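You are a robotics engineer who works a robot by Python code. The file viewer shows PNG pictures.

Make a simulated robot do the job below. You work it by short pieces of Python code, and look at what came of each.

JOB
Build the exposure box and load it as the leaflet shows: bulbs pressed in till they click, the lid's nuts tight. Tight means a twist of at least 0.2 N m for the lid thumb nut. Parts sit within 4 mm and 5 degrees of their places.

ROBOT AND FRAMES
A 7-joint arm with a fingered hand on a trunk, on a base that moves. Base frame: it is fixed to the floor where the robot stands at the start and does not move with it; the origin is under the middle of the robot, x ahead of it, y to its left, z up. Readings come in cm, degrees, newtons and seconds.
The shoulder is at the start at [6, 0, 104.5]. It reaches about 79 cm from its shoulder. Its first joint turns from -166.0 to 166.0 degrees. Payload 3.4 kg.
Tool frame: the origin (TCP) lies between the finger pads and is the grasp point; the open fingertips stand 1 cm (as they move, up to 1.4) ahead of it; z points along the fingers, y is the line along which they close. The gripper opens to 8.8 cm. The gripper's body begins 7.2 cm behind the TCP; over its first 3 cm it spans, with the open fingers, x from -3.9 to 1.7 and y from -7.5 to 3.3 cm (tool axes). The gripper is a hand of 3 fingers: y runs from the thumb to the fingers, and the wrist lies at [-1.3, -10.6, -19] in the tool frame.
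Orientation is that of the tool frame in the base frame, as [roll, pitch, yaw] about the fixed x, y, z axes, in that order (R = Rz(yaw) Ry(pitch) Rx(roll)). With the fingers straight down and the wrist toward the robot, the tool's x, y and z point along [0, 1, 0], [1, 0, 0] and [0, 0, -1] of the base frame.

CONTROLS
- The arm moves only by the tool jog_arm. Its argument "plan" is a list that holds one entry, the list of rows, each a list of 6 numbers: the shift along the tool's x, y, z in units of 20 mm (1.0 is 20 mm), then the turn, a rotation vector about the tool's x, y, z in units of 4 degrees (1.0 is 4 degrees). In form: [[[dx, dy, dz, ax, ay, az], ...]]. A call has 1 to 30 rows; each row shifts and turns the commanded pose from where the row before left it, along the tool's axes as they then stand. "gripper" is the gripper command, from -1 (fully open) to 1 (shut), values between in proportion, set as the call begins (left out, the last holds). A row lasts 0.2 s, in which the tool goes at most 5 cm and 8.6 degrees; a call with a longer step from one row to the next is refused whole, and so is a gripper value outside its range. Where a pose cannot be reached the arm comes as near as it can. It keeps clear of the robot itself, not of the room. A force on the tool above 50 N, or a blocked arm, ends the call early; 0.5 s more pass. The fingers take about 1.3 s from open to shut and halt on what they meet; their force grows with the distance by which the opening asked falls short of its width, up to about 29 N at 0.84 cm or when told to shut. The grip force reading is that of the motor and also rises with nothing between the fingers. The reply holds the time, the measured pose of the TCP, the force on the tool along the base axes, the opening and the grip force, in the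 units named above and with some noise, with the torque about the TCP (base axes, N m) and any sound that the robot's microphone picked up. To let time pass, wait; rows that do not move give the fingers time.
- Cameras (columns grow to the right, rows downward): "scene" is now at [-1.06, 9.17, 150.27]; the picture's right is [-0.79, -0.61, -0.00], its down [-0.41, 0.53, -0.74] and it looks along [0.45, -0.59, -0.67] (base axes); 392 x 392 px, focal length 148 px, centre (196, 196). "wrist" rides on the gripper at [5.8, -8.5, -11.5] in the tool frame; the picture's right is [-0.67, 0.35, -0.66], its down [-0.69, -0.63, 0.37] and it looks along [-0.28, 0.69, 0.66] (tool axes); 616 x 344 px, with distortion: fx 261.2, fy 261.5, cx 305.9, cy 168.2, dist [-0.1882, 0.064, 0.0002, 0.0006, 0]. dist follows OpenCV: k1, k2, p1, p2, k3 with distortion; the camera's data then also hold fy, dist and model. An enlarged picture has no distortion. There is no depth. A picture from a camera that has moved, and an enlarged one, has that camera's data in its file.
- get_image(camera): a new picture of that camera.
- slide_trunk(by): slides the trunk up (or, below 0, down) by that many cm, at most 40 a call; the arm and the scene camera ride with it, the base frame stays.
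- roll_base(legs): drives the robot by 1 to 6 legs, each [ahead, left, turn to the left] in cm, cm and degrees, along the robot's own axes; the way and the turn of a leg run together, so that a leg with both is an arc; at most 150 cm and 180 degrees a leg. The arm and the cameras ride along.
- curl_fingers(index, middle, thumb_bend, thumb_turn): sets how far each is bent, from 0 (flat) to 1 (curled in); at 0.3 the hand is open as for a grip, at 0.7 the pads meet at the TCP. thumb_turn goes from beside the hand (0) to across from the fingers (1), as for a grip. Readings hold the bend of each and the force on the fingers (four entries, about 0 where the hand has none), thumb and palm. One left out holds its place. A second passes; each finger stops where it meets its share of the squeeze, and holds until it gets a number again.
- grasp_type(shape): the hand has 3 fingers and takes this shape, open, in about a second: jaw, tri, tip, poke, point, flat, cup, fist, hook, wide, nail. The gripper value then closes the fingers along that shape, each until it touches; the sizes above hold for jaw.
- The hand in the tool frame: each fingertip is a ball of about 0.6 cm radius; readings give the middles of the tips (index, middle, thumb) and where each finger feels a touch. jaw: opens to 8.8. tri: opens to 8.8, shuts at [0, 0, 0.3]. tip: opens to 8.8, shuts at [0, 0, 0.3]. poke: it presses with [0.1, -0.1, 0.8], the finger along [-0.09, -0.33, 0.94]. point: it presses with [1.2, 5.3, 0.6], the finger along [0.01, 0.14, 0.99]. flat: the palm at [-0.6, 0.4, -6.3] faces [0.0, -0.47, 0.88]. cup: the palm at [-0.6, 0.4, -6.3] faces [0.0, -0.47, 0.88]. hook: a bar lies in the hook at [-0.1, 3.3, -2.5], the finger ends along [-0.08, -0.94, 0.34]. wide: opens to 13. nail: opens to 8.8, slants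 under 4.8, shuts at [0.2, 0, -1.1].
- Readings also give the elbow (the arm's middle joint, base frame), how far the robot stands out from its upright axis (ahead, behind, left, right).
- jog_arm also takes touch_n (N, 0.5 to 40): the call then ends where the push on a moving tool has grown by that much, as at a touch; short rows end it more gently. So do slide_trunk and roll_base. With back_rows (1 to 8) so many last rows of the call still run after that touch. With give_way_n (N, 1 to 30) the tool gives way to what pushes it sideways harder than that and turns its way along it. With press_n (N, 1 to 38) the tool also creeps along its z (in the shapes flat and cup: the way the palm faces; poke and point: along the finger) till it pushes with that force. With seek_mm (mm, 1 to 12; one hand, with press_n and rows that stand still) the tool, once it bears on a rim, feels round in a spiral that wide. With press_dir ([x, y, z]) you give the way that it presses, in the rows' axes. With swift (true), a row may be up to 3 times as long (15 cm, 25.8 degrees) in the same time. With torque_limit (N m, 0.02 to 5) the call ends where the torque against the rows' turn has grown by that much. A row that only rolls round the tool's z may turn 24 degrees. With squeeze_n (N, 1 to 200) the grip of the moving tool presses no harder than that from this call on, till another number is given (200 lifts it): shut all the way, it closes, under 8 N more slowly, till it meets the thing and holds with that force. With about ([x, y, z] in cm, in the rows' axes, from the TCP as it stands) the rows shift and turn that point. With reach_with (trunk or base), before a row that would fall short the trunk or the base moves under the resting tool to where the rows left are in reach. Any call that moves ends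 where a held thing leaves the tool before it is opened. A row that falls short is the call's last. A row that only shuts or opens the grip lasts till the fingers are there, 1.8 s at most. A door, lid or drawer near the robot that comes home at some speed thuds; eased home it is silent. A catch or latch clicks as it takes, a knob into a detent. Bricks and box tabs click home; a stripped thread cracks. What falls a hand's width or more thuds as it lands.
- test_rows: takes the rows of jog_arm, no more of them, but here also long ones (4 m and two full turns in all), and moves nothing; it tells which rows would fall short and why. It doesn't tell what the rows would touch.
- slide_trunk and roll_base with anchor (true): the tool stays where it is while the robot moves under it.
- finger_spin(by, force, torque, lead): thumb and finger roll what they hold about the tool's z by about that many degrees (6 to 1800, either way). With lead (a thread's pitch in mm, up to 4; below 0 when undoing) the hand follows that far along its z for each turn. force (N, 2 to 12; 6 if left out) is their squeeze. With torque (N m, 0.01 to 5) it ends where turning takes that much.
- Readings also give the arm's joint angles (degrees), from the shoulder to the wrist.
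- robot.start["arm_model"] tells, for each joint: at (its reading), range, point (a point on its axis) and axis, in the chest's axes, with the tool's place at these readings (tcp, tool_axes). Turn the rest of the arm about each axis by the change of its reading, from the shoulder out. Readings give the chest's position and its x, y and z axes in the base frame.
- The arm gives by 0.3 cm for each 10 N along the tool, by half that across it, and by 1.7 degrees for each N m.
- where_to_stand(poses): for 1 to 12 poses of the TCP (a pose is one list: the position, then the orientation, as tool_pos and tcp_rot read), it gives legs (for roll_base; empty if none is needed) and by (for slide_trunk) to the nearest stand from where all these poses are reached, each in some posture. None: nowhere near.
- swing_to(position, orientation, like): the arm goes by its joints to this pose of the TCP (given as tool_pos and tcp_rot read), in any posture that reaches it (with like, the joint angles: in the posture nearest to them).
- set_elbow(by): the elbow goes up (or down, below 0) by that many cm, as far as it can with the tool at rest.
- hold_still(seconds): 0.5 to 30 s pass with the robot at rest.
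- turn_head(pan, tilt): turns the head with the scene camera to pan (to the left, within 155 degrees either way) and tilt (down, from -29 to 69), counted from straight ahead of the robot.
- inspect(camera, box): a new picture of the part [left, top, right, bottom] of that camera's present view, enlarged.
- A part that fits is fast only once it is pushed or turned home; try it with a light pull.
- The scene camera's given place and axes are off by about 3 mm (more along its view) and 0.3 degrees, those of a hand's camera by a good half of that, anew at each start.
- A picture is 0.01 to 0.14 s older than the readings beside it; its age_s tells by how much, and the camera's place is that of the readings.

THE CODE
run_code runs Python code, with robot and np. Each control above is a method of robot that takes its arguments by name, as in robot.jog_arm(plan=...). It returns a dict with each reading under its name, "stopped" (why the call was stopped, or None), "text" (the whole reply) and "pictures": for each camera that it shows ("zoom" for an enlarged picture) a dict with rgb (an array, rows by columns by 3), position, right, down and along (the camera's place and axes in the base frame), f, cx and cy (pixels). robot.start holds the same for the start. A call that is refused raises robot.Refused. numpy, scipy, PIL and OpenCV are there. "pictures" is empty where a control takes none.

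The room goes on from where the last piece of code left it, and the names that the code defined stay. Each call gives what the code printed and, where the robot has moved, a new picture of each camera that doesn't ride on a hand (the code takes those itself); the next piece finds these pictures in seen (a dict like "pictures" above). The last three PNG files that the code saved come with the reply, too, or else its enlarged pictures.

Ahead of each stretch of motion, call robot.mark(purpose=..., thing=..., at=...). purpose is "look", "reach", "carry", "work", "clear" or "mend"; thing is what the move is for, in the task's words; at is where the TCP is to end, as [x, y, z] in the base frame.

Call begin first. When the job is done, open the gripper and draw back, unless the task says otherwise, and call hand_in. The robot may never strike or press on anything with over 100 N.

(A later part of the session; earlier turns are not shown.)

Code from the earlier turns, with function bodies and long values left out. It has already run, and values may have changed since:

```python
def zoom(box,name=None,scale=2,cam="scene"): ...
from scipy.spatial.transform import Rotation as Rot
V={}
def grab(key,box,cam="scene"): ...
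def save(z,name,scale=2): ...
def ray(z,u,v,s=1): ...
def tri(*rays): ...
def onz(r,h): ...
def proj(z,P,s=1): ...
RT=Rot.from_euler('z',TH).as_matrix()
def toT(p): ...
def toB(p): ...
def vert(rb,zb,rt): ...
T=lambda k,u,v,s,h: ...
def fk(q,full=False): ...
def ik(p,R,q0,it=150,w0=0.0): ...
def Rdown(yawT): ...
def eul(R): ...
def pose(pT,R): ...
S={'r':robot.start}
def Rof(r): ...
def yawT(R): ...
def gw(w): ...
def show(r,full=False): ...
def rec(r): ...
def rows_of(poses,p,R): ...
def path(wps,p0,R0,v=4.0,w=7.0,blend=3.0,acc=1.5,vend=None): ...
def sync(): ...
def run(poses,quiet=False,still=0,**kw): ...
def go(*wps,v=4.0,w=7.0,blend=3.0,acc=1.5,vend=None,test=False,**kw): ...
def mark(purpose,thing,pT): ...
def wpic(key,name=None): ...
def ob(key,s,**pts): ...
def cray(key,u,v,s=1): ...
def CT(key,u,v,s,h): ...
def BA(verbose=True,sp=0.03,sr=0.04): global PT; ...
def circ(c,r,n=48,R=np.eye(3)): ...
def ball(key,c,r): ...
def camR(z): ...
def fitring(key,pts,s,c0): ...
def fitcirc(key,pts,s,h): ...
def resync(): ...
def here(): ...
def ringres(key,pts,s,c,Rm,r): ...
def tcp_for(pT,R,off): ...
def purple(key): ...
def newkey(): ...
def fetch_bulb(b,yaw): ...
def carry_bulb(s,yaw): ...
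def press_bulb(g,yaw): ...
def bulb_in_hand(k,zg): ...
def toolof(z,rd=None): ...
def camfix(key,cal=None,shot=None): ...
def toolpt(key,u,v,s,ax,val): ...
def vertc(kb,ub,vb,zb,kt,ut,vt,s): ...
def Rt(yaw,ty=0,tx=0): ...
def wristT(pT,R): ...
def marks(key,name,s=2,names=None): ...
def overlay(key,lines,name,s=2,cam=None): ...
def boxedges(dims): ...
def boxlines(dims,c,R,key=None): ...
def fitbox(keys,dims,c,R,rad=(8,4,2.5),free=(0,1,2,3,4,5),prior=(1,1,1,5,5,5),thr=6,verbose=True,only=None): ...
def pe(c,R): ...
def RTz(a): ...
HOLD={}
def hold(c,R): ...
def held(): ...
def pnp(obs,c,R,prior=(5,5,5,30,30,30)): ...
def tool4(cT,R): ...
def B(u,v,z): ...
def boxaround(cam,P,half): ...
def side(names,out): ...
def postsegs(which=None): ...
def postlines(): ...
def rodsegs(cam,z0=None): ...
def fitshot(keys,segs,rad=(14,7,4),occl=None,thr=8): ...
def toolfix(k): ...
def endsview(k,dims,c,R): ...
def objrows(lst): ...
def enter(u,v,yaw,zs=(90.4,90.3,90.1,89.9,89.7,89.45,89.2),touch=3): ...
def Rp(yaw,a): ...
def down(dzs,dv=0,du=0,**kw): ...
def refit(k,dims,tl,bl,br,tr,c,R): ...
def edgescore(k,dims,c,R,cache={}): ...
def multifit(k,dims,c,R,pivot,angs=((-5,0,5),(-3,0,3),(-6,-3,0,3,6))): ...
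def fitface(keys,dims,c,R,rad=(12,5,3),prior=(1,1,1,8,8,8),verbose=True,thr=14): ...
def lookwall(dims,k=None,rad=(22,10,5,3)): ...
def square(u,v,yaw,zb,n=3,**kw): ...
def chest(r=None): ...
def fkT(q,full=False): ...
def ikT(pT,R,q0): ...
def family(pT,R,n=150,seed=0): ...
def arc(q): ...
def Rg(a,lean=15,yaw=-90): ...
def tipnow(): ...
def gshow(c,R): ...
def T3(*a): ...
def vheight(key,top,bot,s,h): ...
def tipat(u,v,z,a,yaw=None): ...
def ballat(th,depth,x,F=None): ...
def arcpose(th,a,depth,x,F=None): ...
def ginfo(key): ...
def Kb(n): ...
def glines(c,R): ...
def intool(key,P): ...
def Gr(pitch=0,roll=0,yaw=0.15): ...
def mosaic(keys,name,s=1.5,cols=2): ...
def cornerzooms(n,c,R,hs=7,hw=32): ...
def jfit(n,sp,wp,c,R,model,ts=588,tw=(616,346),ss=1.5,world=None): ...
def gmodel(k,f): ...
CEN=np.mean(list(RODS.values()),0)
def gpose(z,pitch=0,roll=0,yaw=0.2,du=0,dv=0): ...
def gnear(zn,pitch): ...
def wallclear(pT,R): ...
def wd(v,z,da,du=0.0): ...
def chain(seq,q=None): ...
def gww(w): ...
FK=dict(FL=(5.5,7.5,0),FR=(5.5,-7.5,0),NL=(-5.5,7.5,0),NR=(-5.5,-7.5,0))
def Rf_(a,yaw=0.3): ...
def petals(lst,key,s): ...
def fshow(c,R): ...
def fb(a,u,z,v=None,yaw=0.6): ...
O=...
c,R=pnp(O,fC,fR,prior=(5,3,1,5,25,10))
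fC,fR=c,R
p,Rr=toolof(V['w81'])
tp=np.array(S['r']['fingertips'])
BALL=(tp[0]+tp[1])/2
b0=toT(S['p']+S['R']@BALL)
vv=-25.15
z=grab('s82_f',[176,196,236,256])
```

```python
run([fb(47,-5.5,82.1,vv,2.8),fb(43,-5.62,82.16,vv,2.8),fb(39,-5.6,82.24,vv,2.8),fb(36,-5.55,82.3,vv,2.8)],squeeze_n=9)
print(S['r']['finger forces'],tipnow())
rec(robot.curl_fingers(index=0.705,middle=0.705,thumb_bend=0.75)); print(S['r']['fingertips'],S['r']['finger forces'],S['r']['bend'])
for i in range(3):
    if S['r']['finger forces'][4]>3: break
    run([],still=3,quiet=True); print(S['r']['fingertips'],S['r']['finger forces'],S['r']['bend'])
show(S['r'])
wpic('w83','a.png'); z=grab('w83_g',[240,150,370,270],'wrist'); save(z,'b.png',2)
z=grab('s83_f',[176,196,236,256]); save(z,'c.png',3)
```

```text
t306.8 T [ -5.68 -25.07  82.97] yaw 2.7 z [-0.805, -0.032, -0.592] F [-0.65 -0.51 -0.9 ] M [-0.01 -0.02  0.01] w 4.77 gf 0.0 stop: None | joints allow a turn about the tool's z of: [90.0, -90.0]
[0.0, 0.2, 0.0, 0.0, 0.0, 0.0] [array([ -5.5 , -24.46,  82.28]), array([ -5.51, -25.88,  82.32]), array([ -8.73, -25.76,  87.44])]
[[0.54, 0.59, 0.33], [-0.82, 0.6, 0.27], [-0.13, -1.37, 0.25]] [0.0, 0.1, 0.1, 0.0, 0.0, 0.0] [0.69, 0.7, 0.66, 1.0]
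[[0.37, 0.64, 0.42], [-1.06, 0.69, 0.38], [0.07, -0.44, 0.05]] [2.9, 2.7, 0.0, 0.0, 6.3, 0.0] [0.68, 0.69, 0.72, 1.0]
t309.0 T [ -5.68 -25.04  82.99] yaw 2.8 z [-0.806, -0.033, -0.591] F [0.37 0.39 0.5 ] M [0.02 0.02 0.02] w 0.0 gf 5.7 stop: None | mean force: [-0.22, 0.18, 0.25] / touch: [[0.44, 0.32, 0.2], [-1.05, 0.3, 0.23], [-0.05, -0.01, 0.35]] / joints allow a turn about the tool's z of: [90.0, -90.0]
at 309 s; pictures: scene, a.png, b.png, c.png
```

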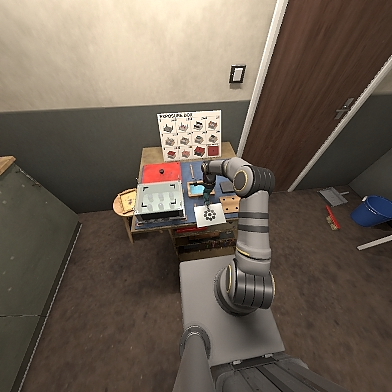

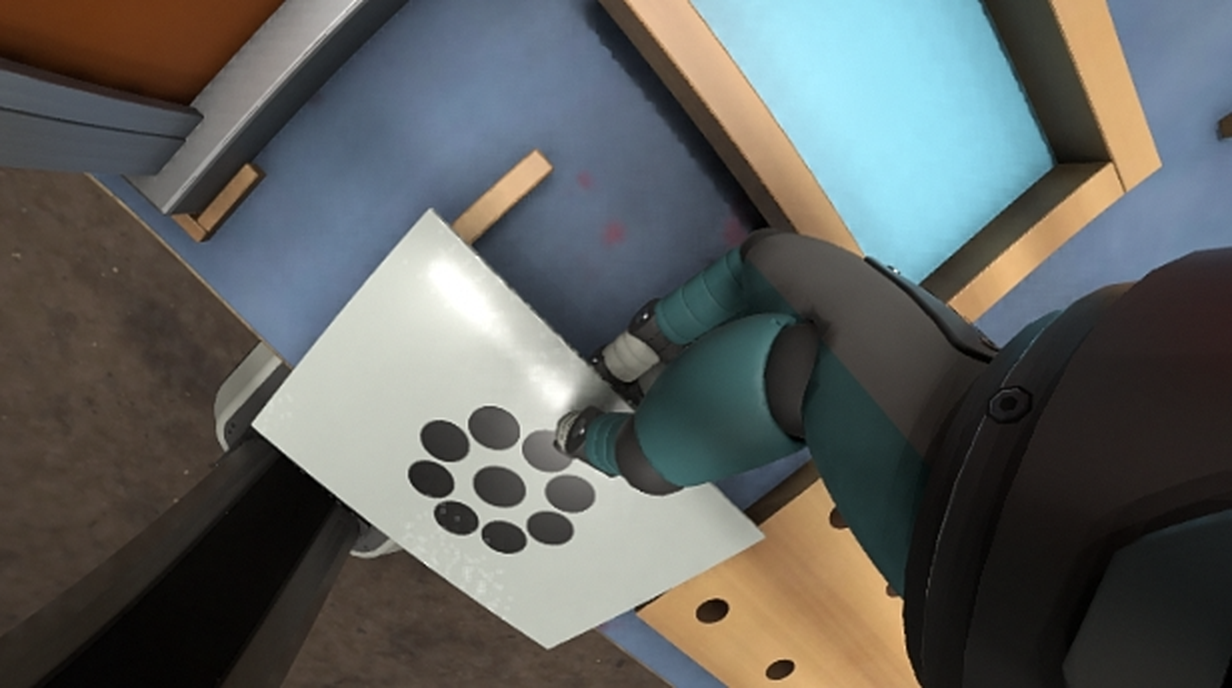

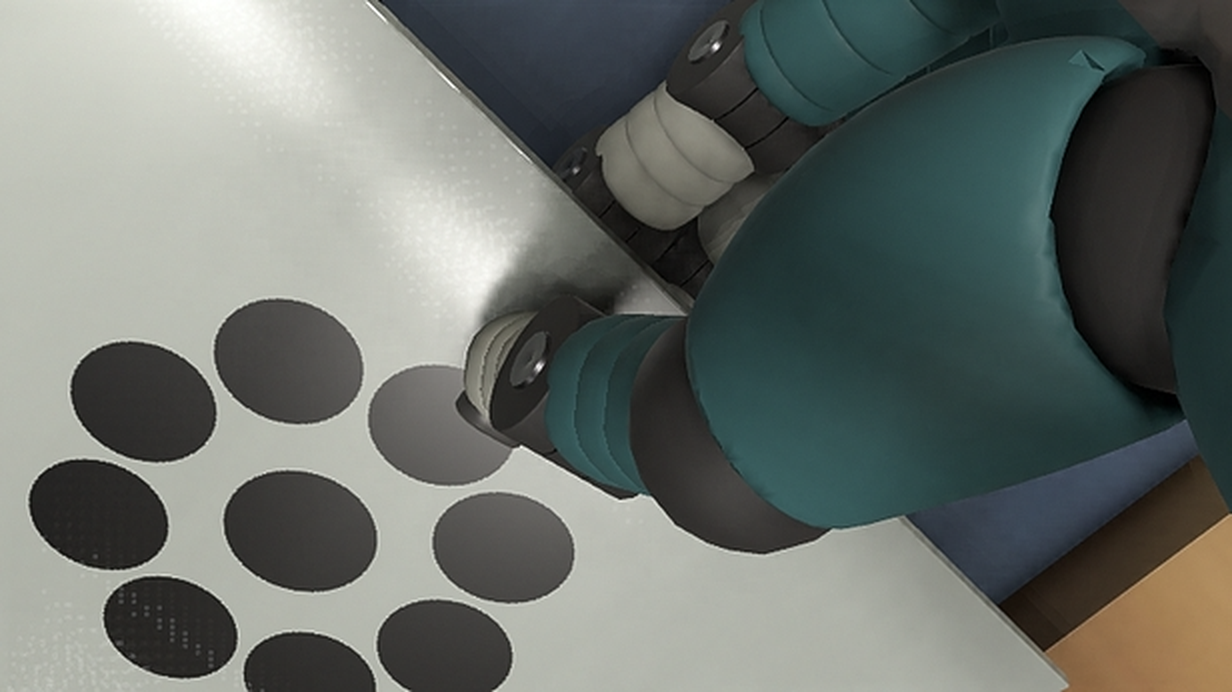

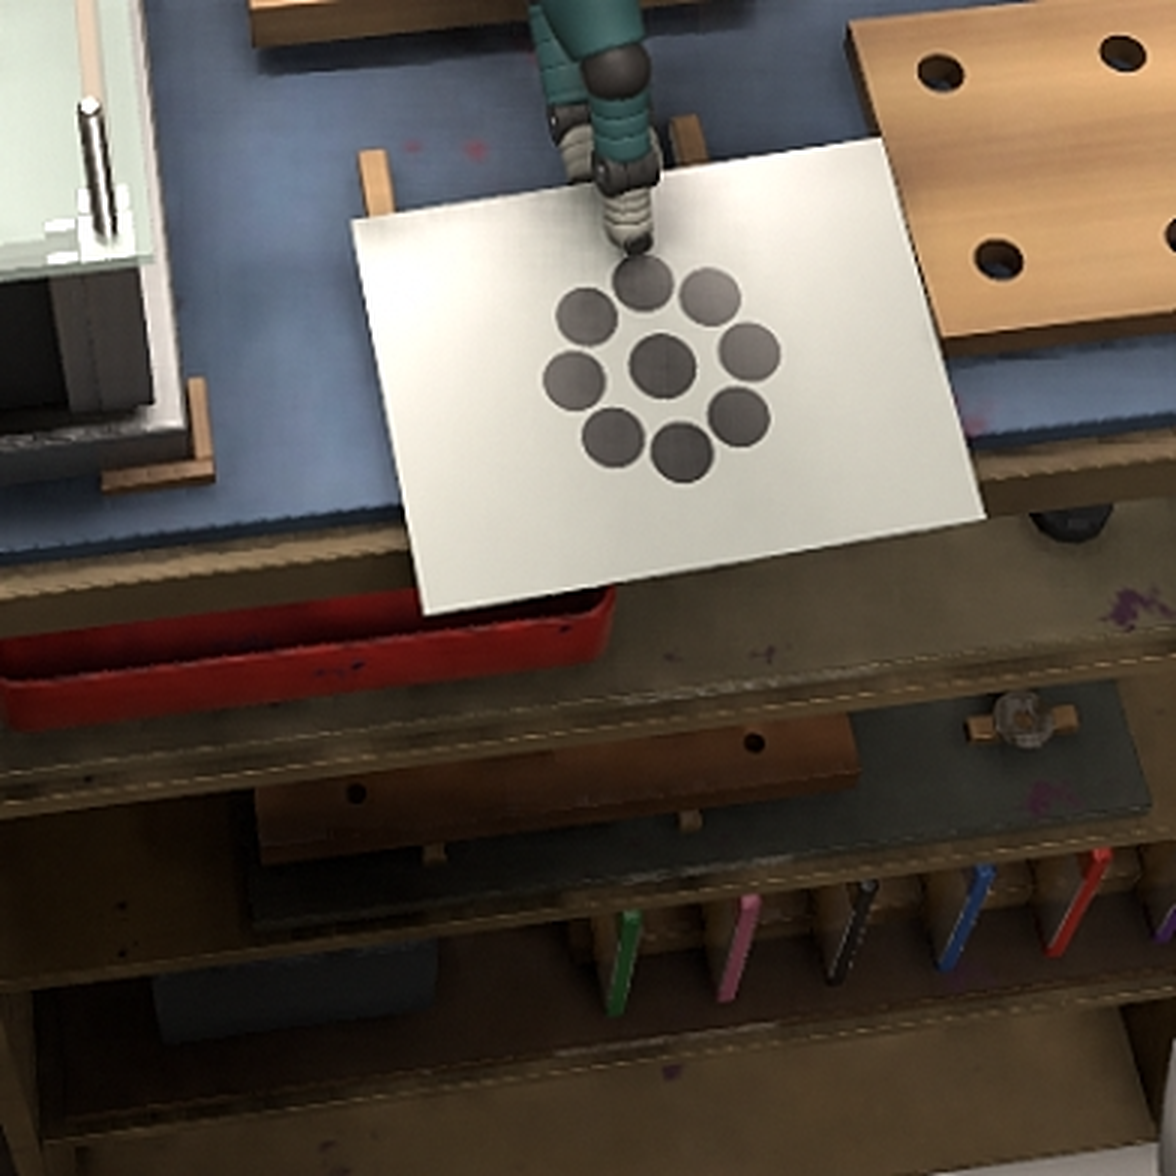

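```python
h=here(); mark('carry','film',h+[4,0,4])
go((h+[0.7,0.1,1.5],S['R']),(h+[4,0.6,4],S['R']),v=1.2,acc=0.4,blend=1,still=2)
print(S['r']['fingertips'],S['r']['finger forces'])
wpic('w84','a.png'); z=grab('s84_f',[176,186,236,246]); save(z,'c.png',3)
```

```text
t311.7 T [ -1.61 -24.51  87.02] yaw 2.8 z [-0.805, -0.033, -0.592] F [ 0.94 -0.12 -0.3 ] M [-0.01 -0.   -0.01] w 0.0 gf 5.3 stop: None | mean force: [0.29, -0.04, -0.38] / touch: [[0.56, 0.34, 0.33], [-0.89, 0.11, 0.18], [-0.06, 0.08, 0.2]] / joints allow a turn about the tool's z of: [70.0, -70.0]
[[0.37, 0.64, 0.42], [-0.92, 0.5, 0.31], [0.11, -0.43, 0.12]] [3.5, 2.4, 0.0, 0.1, 5.7, 0.0]
at 312 s; pictures: scene, a.png, c.png
```

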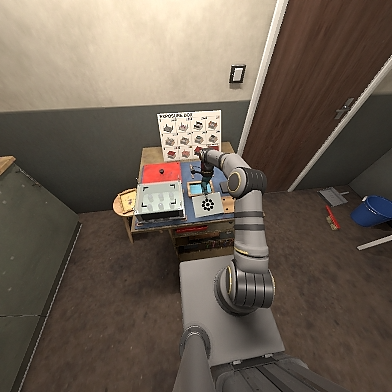

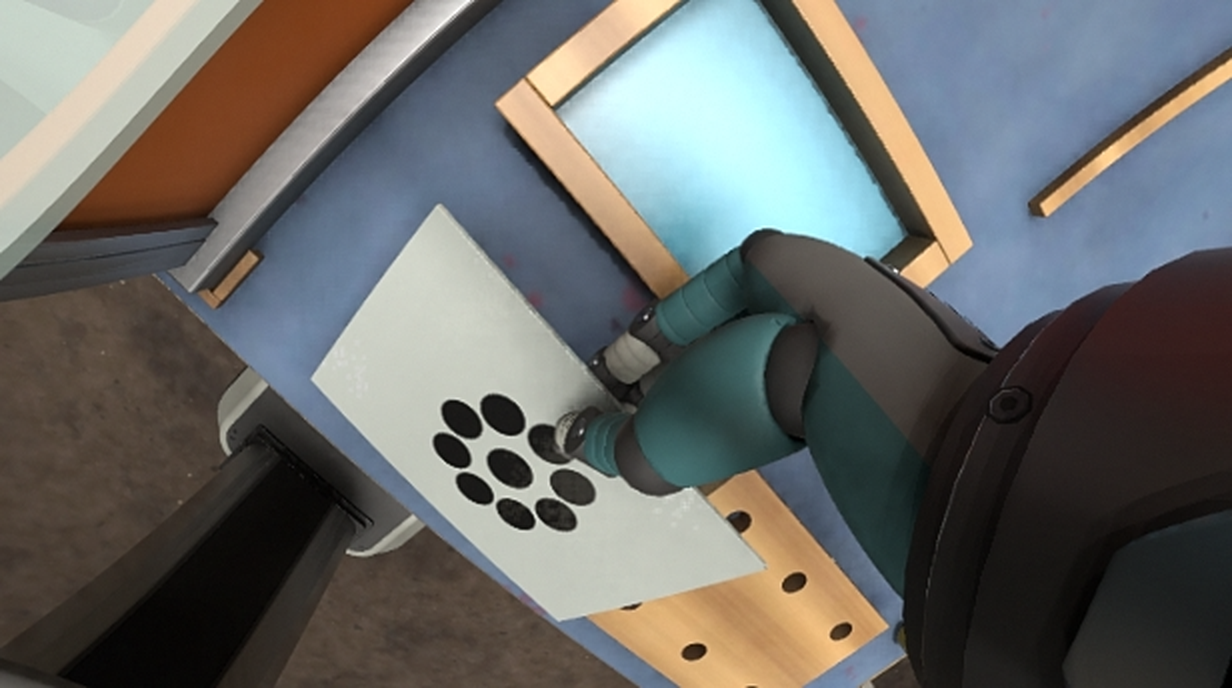

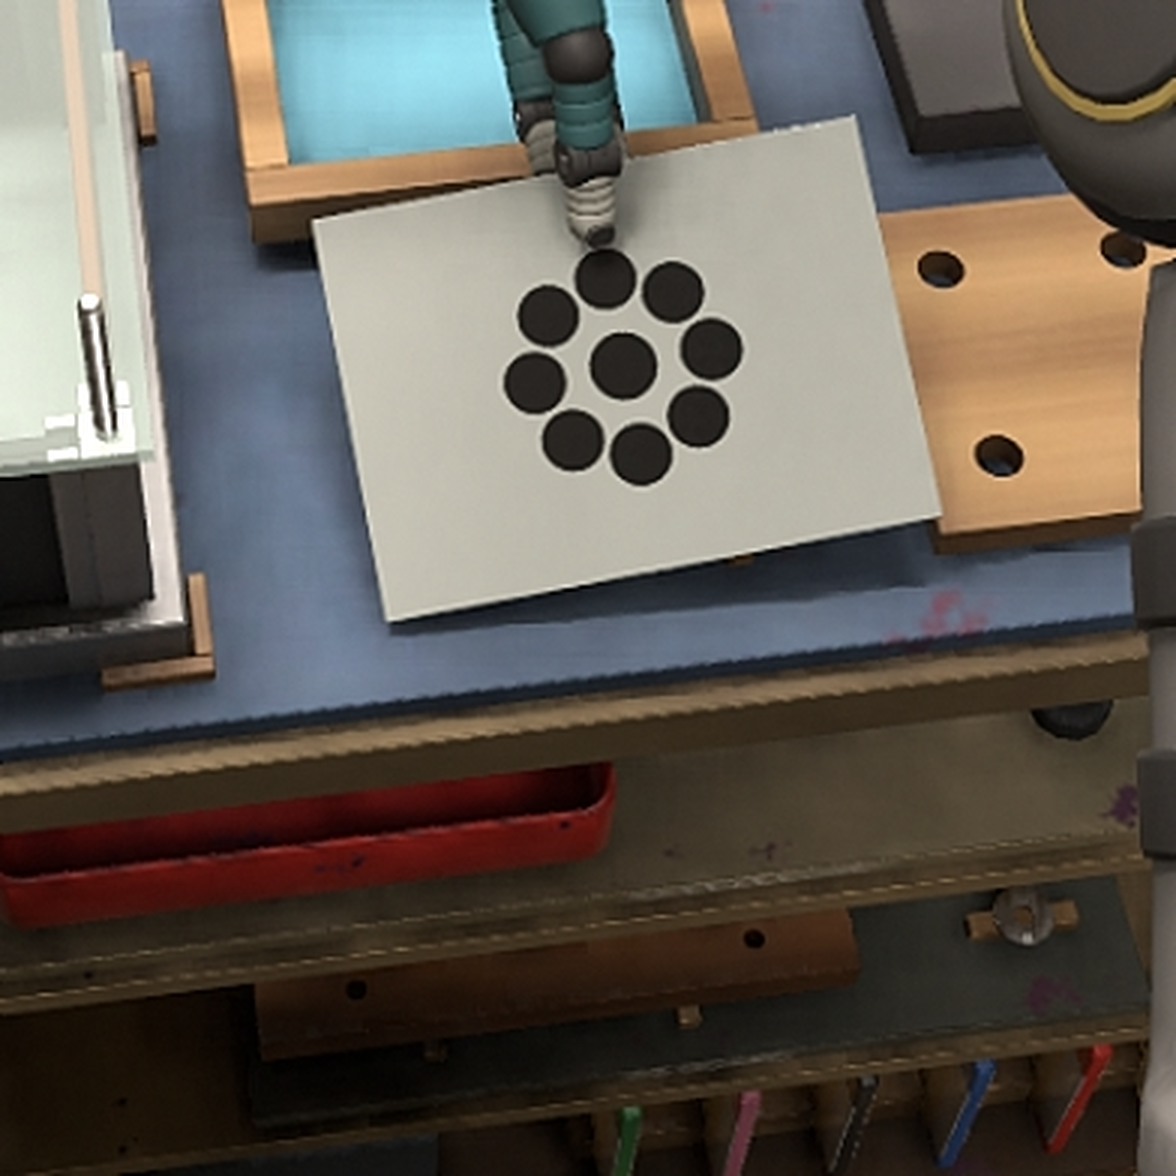

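```python
import inspect as _i
obs=[('w84',440,203,2,FK['FL']),('w84',310,378,2,FK['NL']),('w84',558,620,2,FK['NR']),('w84',768,567,2,FK['FR']),('w84',510,468,2,(0,0,0)),
('s84_f',313,221,3,FK['FL']),('s84_f',855,115,3,FK['FR']),('s84_f',388,621,3,FK['NL']),('s84_f',941,515,3,FK['NR'])]
fshow(fC,fR)
c1,R1=pnp(obs,fC,fR,prior=(6,3,5,10,30,10)); fshow(c1,R1)
show(S['r'],True)
print(tipnow())
save(V['w84'],'a.png',2); save(V['s84_f'],'b.png',3)
```

```text
c [ -9.71 -25.34  81.7 ] yaw,pitch,roll [  2.8  -1.2 -16.2] {'FL': [-4.8, -17.56, 83.07], 'FR': [-4.08, -32.54, 83.4], 'NL': [-15.35, -18.14, 80.01], 'NR': [-14.62, -33.11, 80.33]}
pnp res 1.29
c [ -5.39 -24.84  84.88] yaw,pitch,roll [  0.6  -7.4 -27.3] {'FL': [-0.58, -17.03, 86.41], 'FR': [-0.43, -31.9, 88.35], 'NL': [-10.35, -17.78, 81.41], 'NR': [-10.19, -32.66, 83.34]}
time: 311.7
tool_pos: [45.11, -28.81, 87.02]
tcp_rot: [-126.3, -0.2, 68.1]
contact_force: [0.8, -0.5, -0.3]
mean force: [0.29, -0.04, -0.38]
ft_torque: [-0.01, 0.0, -0.01]
grip_width: 0.0
gripper_force: 5.3
shape: fingers
bend: [0.69, 0.7, 0.71, 1.0]
finger forces: [3.5, 2.4, 0.0, 0.1, 5.7, 0.0]
fingertips: [[0.37, 0.64, 0.42], [-0.92, 0.5, 0.31], [0.11, -0.43, 0.12]]
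touch: [[0.56, 0.34, 0.33], [-0.89, 0.11, 0.18], [-0.06, 0.08, 0.2]]
joint angles: [13.2, 53.6, 25.5, 67.0, -19.4, 80.5, 9.6]
elbow: [24.28, -26.17, 117.63]
joints allow a turn about the tool's z of: [70.0, -70.0]
trunk travel left (down, up): [-51.9, 7.1]
robot x, y, heading: [-0.01, -11.45, -24.2]
stands out: [62.4, 27.0, 27.8, 28.1]
chest position: [-0.04, -11.48, 104.65]
chest axes: [[0.913, -0.4079, -0.0001], [0.4079, 0.913, -0.0005], [0.0003, 0.0004, 1.0]]
head pan, tilt: [-8.0, 52.0]
[array([ -1.58, -24.14,  86.26]), array([ -1.52, -25.43,  86.43]), array([ -1.96, -24.42,  87.3 ])]
at 312 s; pictures: a.png, b.png
```

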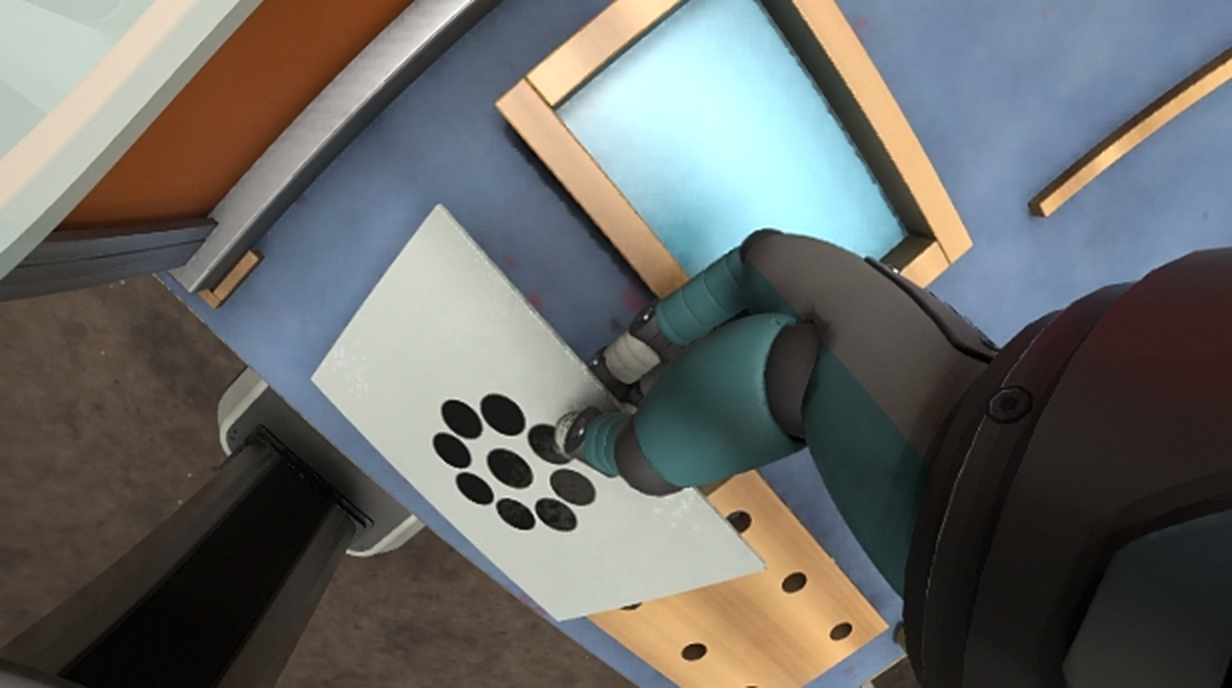

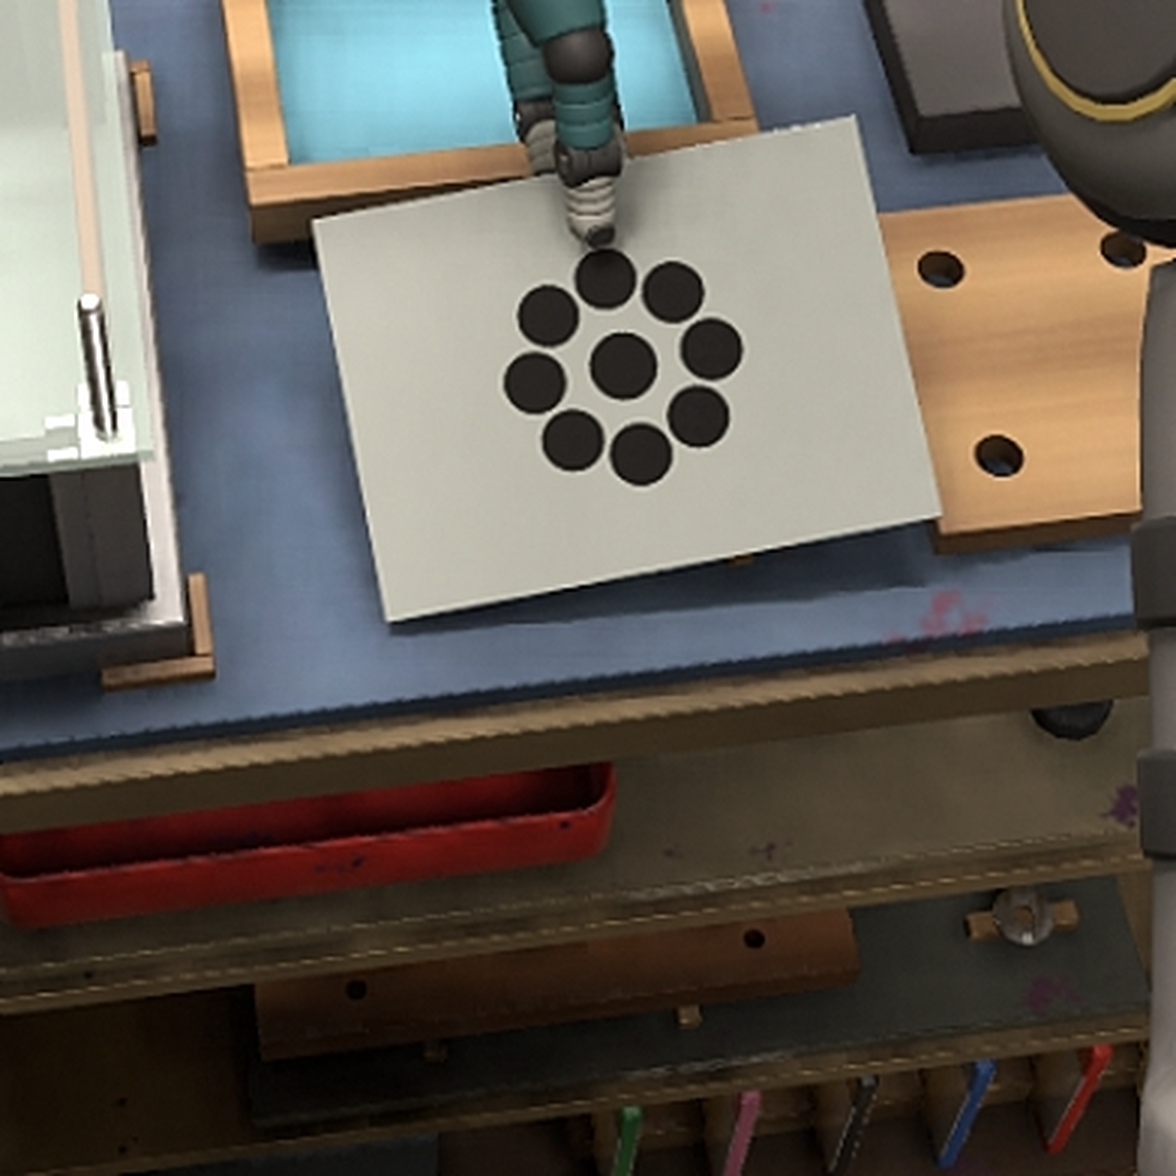

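```python
resync(); fC,fR=c1,R1; hold(fC,fR)
print(HOLD['c'].round(2), Rot.from_matrix(HOLD['R']).as_euler('xyz',degrees=True).round(1))
print(BALL,b0)
def fpose(th,zlow,unear=-5.85,v=CEN[1],yaw=0.2,pitch=0):
    R=Gr(pitch,-th,yaw); cT=np.array([unear,v,zlow])+RT.T@R@np.array([5.5,0,0]); return cT,R
seq=[]
for th,zl,un,v in [(33,88,-7.5,-24.8),(37,93,-6,-21),(37,93,-5.85,CEN[1]),(37,90.45,-5.85,CEN[1])]:
    seq.append(tool4(*fpose(th,zl,un,v))); print(seq[-1][0].round(2),(RT.T@seq[-1][1]).round(2).tolist())
chain(seq)
print([ (j.get('range')) for j in robot.start['arm_model']['joints']] if isinstance(robot.start['arm_model'],dict) and 'joints' in robot.start['arm_model'] else robot.start['arm_model'])
```

```text
[-0.16 -0.53  4.28] [161.9  80.6  79.4]
[-0.15  0.64  0.3 ] [ -3.92 -25.05  81.93]
[  0.65 -24.77  93.48] [[-0.05, 0.67, -0.74], [0.99, 0.13, 0.05], [0.13, -0.73, -0.67]]
[  1.74 -20.97  99.04] [[-0.06, 0.72, -0.69], [0.99, 0.13, 0.05], [0.12, -0.69, -0.72]]
[ 1.89 -0.48 99.04] [[-0.06, 0.72, -0.69], [0.99, 0.13, 0.05], [0.12, -0.69, -0.72]]
[ 1.89 -0.48 96.49] [[-0.06, 0.72, -0.69], [0.99, 0.13, 0.05], [0.12, -0.69, -0.72]]
[  0.6 -24.8  93.5] [ 18.  49.  30.  63. -14.  83.   4.] e 0.01 wrist [  7.8 -28.3 113.8] elbow [-23. -32. 120.]
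[  1.7 -21.   99. ] [ 13.  45.  31.  57. -14.  88.   8.] e 0.01 wrist [  7.4 -24.5 119.8] elbow [-23. -30. 121.]
[ 1.9 -0.5 99. ] [-18.  65.  31.  20. -19.  99.  27.] e 0.69 wrist [  7.6  -4.  119.8] elbow [-21. -18. 113.]
[ 1.9 -0.5 96.5] [-21.  71.  28.  14. -17. 100.  25.] e 0.19 wrist [  7.6  -4.  117.2] elbow [-20. -17. 110.]
{'at': [-8.62, -24.42, -83.86, 94.29, 11.81, 79.23, -77.95], 'range': [[-164.0, 164.0], [-84.0, 118.0], [-147.0, 147.0], [2.0, 147.0], [-164.0, 164.0], [-115.0, 115.0], [-172.0, 172.0]], 'point': [[6.1, 0.0, -15.32], [6.11, 0.0, 0.03], [2.93, -0.49, 7.15], [-3.66, -4.93, 23.9], [-2.26, -14.95, 26.78], [3.56, -35.25, 26.27], [7.77, -35.26, 20.68]], 'axis': [[-0.0011, 0.0, -1.0], [-0.1499, 0.9887, 0.0002], [-0.4077, -0.062, 0.911], [0.8795, 0.2415, 0.4101], [0.2752, -0.9611, -0.0243], [0.7814, 0.209, 0.5879], [0.6016, -0.002, -0.7988]], 'slides': [False, False, False, False, False, False, False], 'tcp': [14.14, -34.02, 7.28], 'tool_axes': [[0.001, 1.0, -0.0018], [1.0, -0.001, -0.0003], [-0.0003, -0.0018, -1.0]]}
at 312 s; pictures: none, as the robot has not moved
```

```python
p1=here()+np.array([0,0,3.0])
p2,R2=tool4(*fpose(36,93.0,-10.0,-23.0))
print(p2.round(2)); chain([(p1,S['R']),(p2,R2)])
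mark('carry','film',p2)
r=go((p1,S['R']),(p2,R2),v=1.6,w=3,acc=0.5,still=2)
print(r['bend'],r['finger forces'],r['fingertips'])
wpic('w85','a.png'); c,R=held(); grab('s85_f',boxaround('scene',c,36)); save(V['s85_f'],'b.png',3)
fshow(c,R)
```

```text
[ -2.15 -22.97  98.9 ]
[ -1.6 -24.5  90. ] [ 14.  51.  26.  67. -19.  84.  10.] e 0.00 wrist [  7.5 -25.5 109.8] elbow [-22. -31. 119.]
[ -2.2 -23.   98.9] [ 20.  36.  32.  74. -11.  82.   6.] e 0.00 wrist [  3.9 -26.5 119.5] elbow [-27. -32. 124.]
t314.5 T [ -2.32 -22.87  98.87] yaw 10.1 z [-0.71, 0.042, -0.703] F [ 0.03  0.89 -0.7 ] M [ 0.02 -0.05  0.  ] w 0.0 gf 5.8 stop: None | mean force: [-0.24, -0.22, -0.2] / touch: [[0.5, 0.33, 0.45], [-0.9, 0.05, 0.28], [0.09, -0.03, 0.22]] / joints allow a turn about the tool's z of: [70.0, -80.0]
[0.68, 0.7, 0.71, 1.0] [3.8, 2.2, 0.1, 0.0, 5.7, 0.1] [[0.37, 0.64, 0.42], [-0.92, 0.5, 0.31], [0.05, -0.37, 0.19]]
c [ -5.55 -22.98  96.23] yaw,pitch,roll [  0.2   0.  -36. ] {'FL': [-1.13, -15.47, 99.47], 'FR': [-1.07, -30.47, 99.47], 'NL': [-10.03, -15.5, 93.0], 'NR': [-9.97, -30.5, 93.0]}
at 315 s; pictures: scene, a.png, b.png
```

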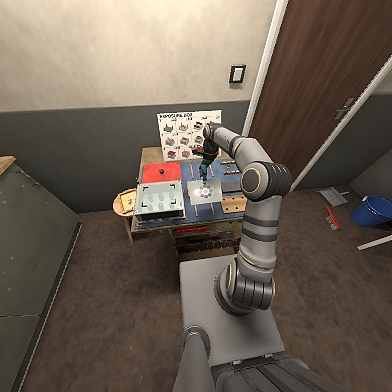

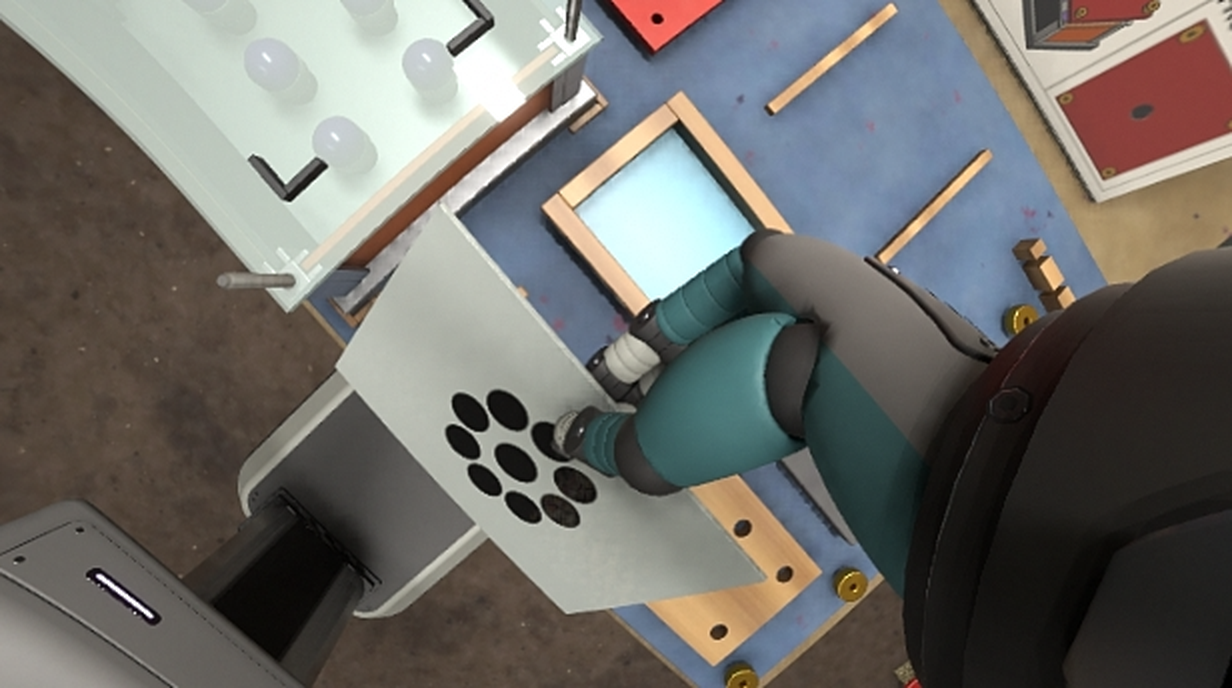

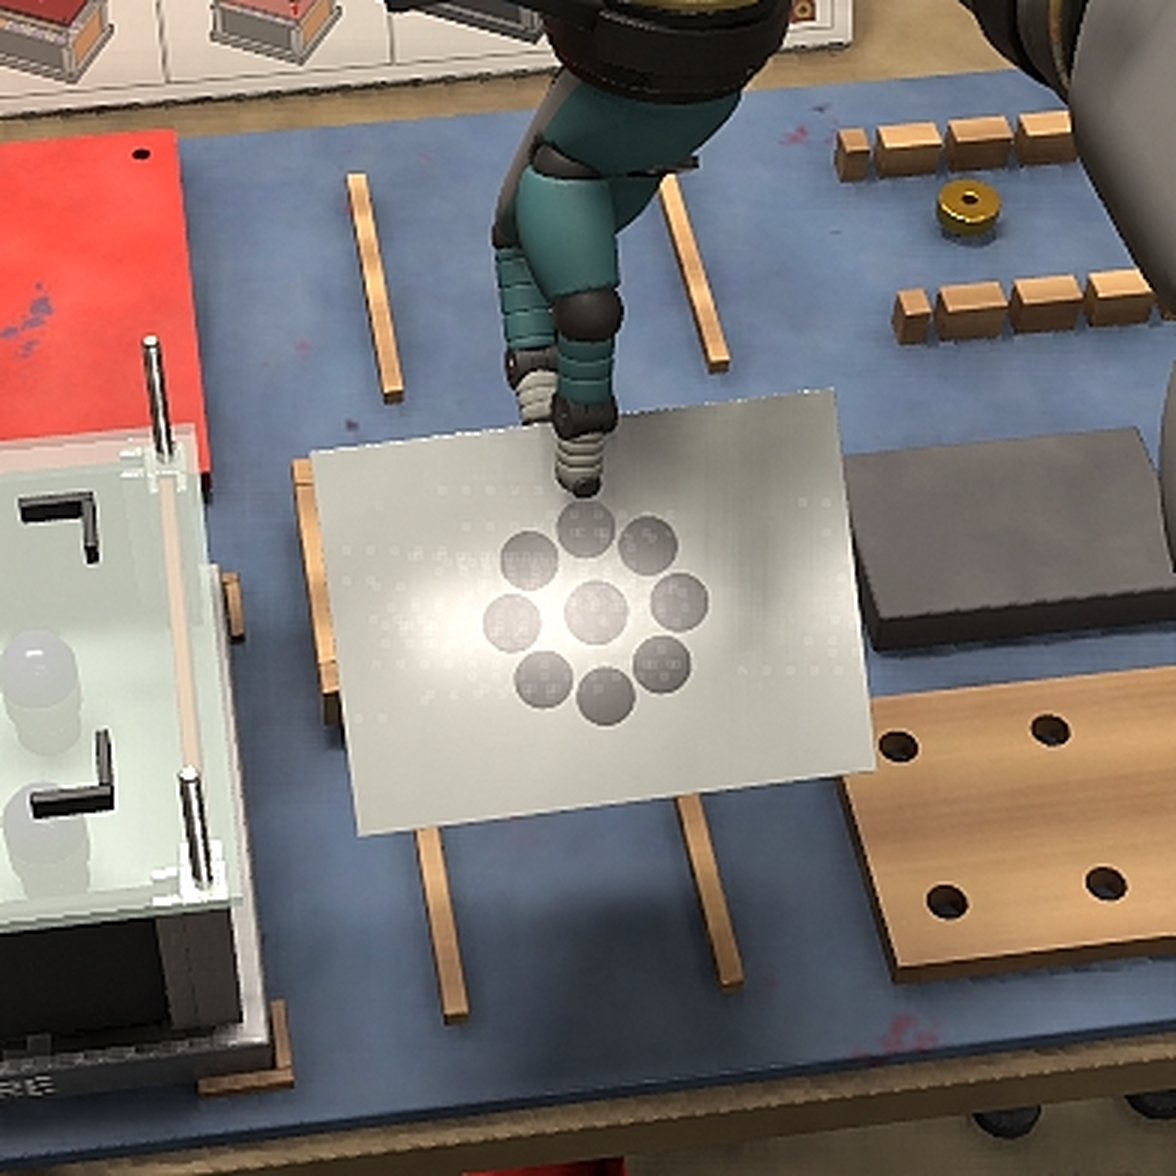

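```python
def ffit(n,w,s,c,R):
    ks=['FL','FR','NL','NR','c']; M=dict(FK,c=(0,0,0))
    obs=[(f'w{n}',*w[k],2,M[k]) for k in ks if k in w]+[(f's{n}_f',*s[k],3,M[k]) for k in ks if k in s]
    c,R=pnp(obs,c,R,prior=(6,3,5,10,30,10)); fshow(c,R); return c,R
fC,fR=ffit(85,dict(FL=(440,203),NL=(335,367),NR=(569,613),FR=(766,579),c=(516,462)),dict(FL=(311,452),FR=(834,388),NL=(358,835),NR=(875,768),c=(596,612)),*held())
hold(fC,fR); print(HOLD['c'].round(2))
for t in tipnow(): print((fR.T@(toB(t)-fC)).round(2))
```

```text
pnp res 1.73
c [ -5.43 -22.96  96.  ] yaw,pitch,roll [ -0.6  -3.  -41.7] {'FL': [-1.25, -15.33, 99.26], 'FR': [-1.4, -30.3, 100.05], 'NL': [-9.46, -15.62, 91.95], 'NR': [-9.62, -30.6, 92.73]}
[-0.17 -0.28  4.37]
[ 3.88  0.47 -0.51]
[ 3.9  -0.83 -0.6 ]
[ 4.02 -0.03  0.44]
at 315 s; pictures: none, as the robot has not moved
```

```python
mark('carry','film',here()+np.array([10,0,0]))
r=rec(robot.roll_base(legs=[[10,0,0]])); show(r); resync()
print(r['robot x, y, heading'] if 'robot x, y, heading' in r else '', r['bend'], r['finger forces'])
c,R=held(); fshow(c,R)
wpic('w86','a.png')
A=tool4(*fpose(42,93.0,-3.5,-15.0)); B=tool4(*fpose(42,93.0,-5.6,-4)); C=tool4(*fpose(42,91.9,-5.75,CEN[1]))
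chain([A,B,C])
```

```text
t315.9 T [  7.75 -22.8   99.04] yaw 10.1 z [-0.71, 0.039, -0.704] F [ 0.02 -0.54 -0.9 ] M [-0.04  0.01 -0.02] w 0.0 gf 5.0 stop: None | touch: [[0.5, 0.26, 0.39], [-0.85, 0.02, 0.32], [0.01, -0.06, 0.18]]
[9.31, -15.2, -24.2] [0.68, 0.7, 0.71, 1.0] [3.8, 2.2, 0.0, 0.1, 5.8, 0.0]
c [  4.49 -22.82  96.13] yaw,pitch,roll [ -0.3  -3.5 -41.6] {'FL': [8.65, -15.14, 99.32], 'FR': [8.57, -30.11, 100.23], 'NL': [0.42, -15.54, 92.03], 'NR': [0.34, -30.51, 92.94]}
[  3.9 -15.1  99.6] [19. 29. 38. 85. -6. 77. 14.] e 0.01 wrist [  9.9 -19.7 120. ] elbow [-19. -30. 126.]
[ 1.8 -4.1 99.6] [ 5. 32. 40. 81. -8. 76. 29.] e 0.00 wrist [  7.8  -8.7 120. ] elbow [-18. -26. 125.]
[ 1.6 -0.6 98.5] [ -1.  36.  39.  77. -10.  75.  33.] e 0.00 wrist [  7.6  -5.2 118.9] elbow [-16. -24. 124.]
at 316 s; pictures: scene, a.png
```

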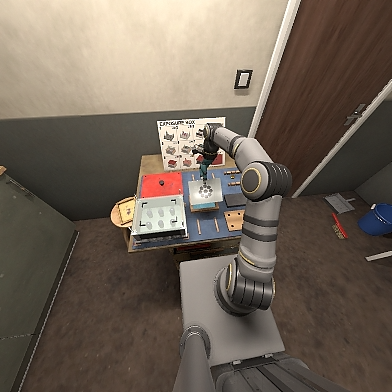

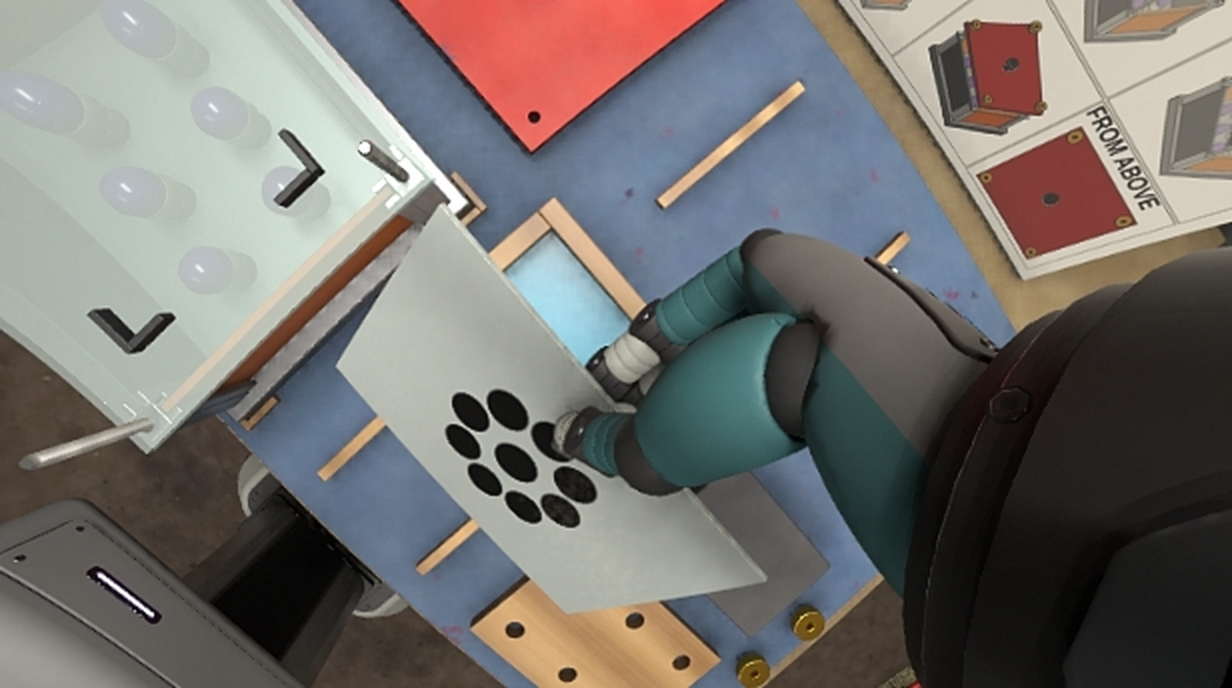

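```python
mark('carry','film',C[0])
r=go(A,B,C,v=2.2,w=3,acc=0.5,still=2)
print(r['bend'],r['finger forces'])
wpic('w87','a.png'); c,R=held(); fshow(c,R); grab('s87_f',boxaround('scene',toB((CEN[0],CEN[1],92)),30)); save(V['s87_f'],'b.png',3)
```

```text
t319.4 T [ 1.58 -0.59 98.48] yaw 13.8 z [-0.702, 0.08, -0.708] F [ 0.33  0.48 -0.4 ] M [-0.02 -0.02 -0.01] w 0.0 gf 5.7 stop: None | mean force: [-0.28, 0.02, -0.27] / touch: [[0.47, 0.2, 0.4], [-0.84, 0.1, 0.27], [-0.04, -0.08, 0.21]] / joints allow a turn about the tool's z of: [60.0, -120.0]
[0.68, 0.7, 0.71, 1.0] [3.8, 2.2, 0.0, 0.0, 5.5, 0.0]
c [-1.66 -0.5  95.58] yaw,pitch,roll [  0.2   0.  -42. ] {'FL': [2.4, 7.02, 99.26], 'FR': [2.45, -7.98, 99.26], 'NL': [-5.78, 6.99, 91.9], 'NR': [-5.72, -8.01, 91.9]}
at 319 s; pictures: scene, a.png, b.png
```

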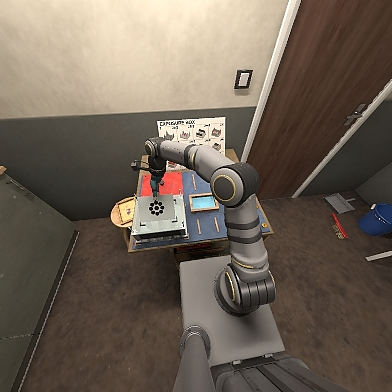

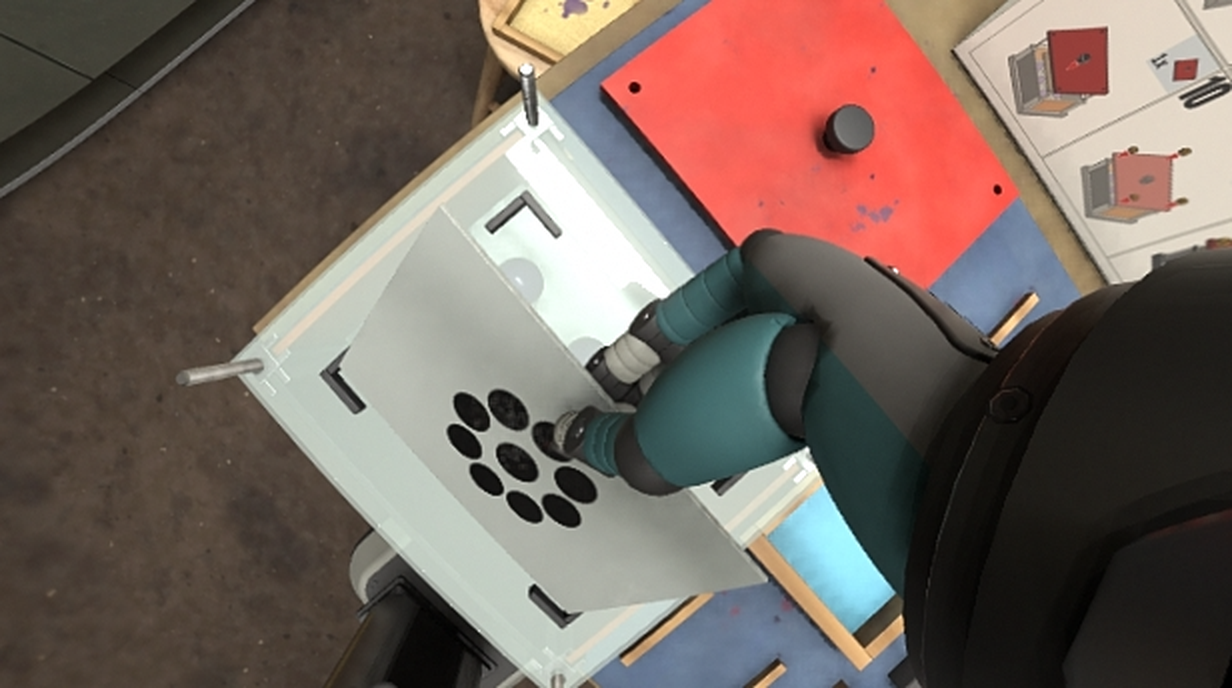

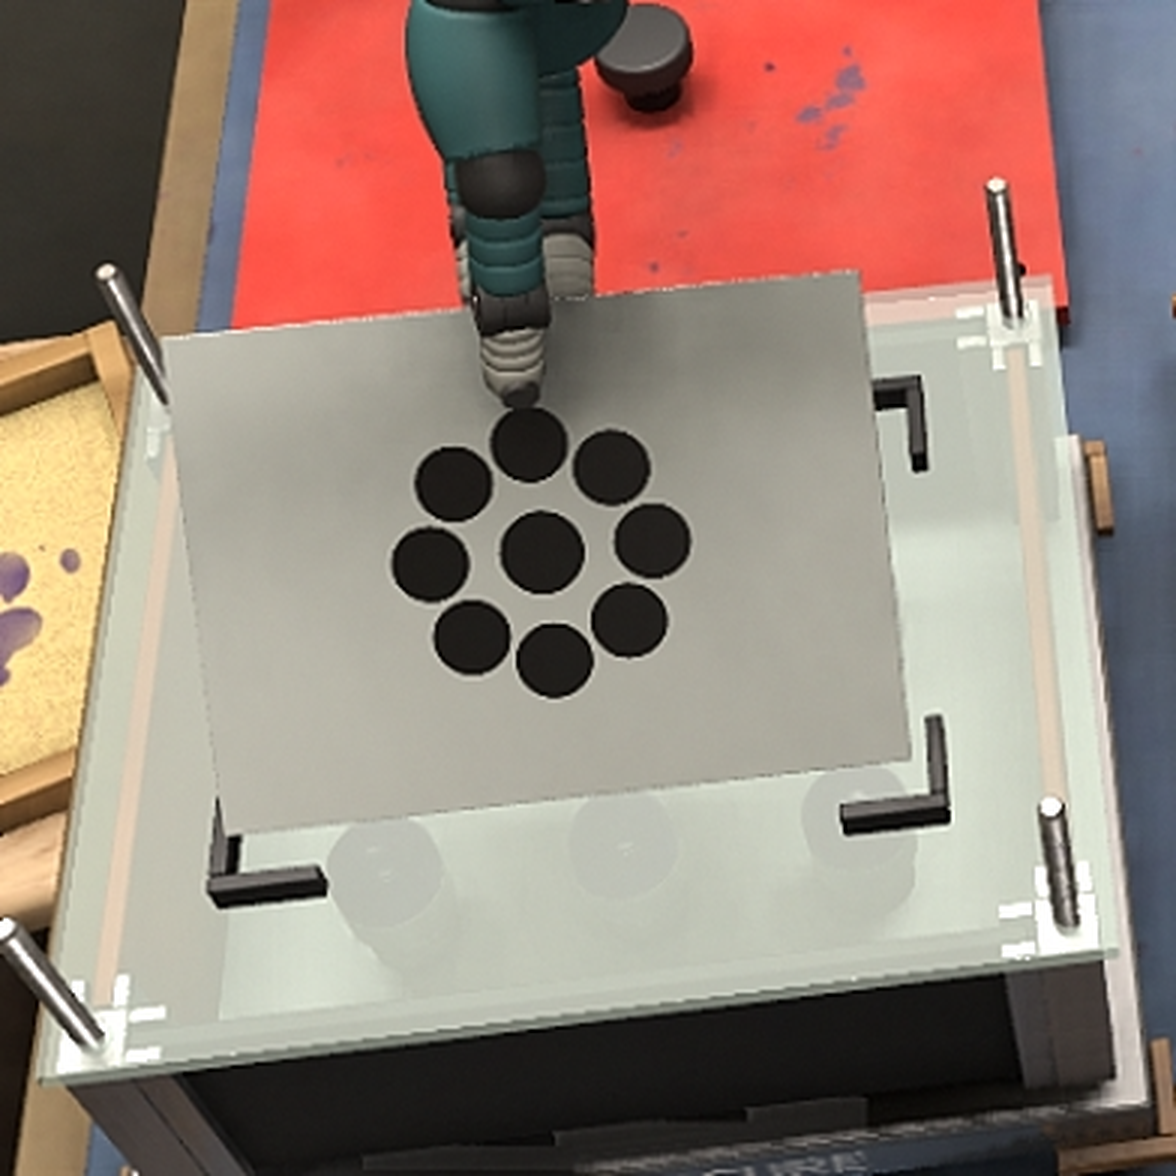

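```python
BR={'FL':(1,1),'FR':(1,-1),'NL':(-1,1),'NR':(-1,-1)}
def brk(k,du=0,dv=0,z=91.23,g=(0,0,0)):
    a,b=BR[k]; y=np.radians(0.2+g[2]); x=np.array([a*(5.62+du),b*(7.64+dv)])
    return toB((CEN[0]+g[0]+x[0]*np.cos(y)-x[1]*np.sin(y),CEN[1]+g[1]+x[0]*np.sin(y)+x[1]*np.cos(y),z))
def bzooms(n,ks=('NL','NR'),hs=6,hw=30,z=91.5):
    a=[];b=[]
    for k in ks:
        P=brk(k,-0.5,-0.5,z)
        grab(f's{n}_{k}',boxaround('scene',P,hs)); a.append(f's{n}_{k}')
        grab(f'w{n}_{k}',boxaround('wrist',P,hw),'wrist'); b.append(f'w{n}_{k}')
    return a,b
a,b=bzooms(87,('FL','FR','NL','NR'))
mosaic(a,'a.png',1.5); mosaic(b,'b.png',1)
```

```text
tile (588, 588, 3)
tile (346, 616, 3)
at 319 s; pictures: a.png, b.png
```

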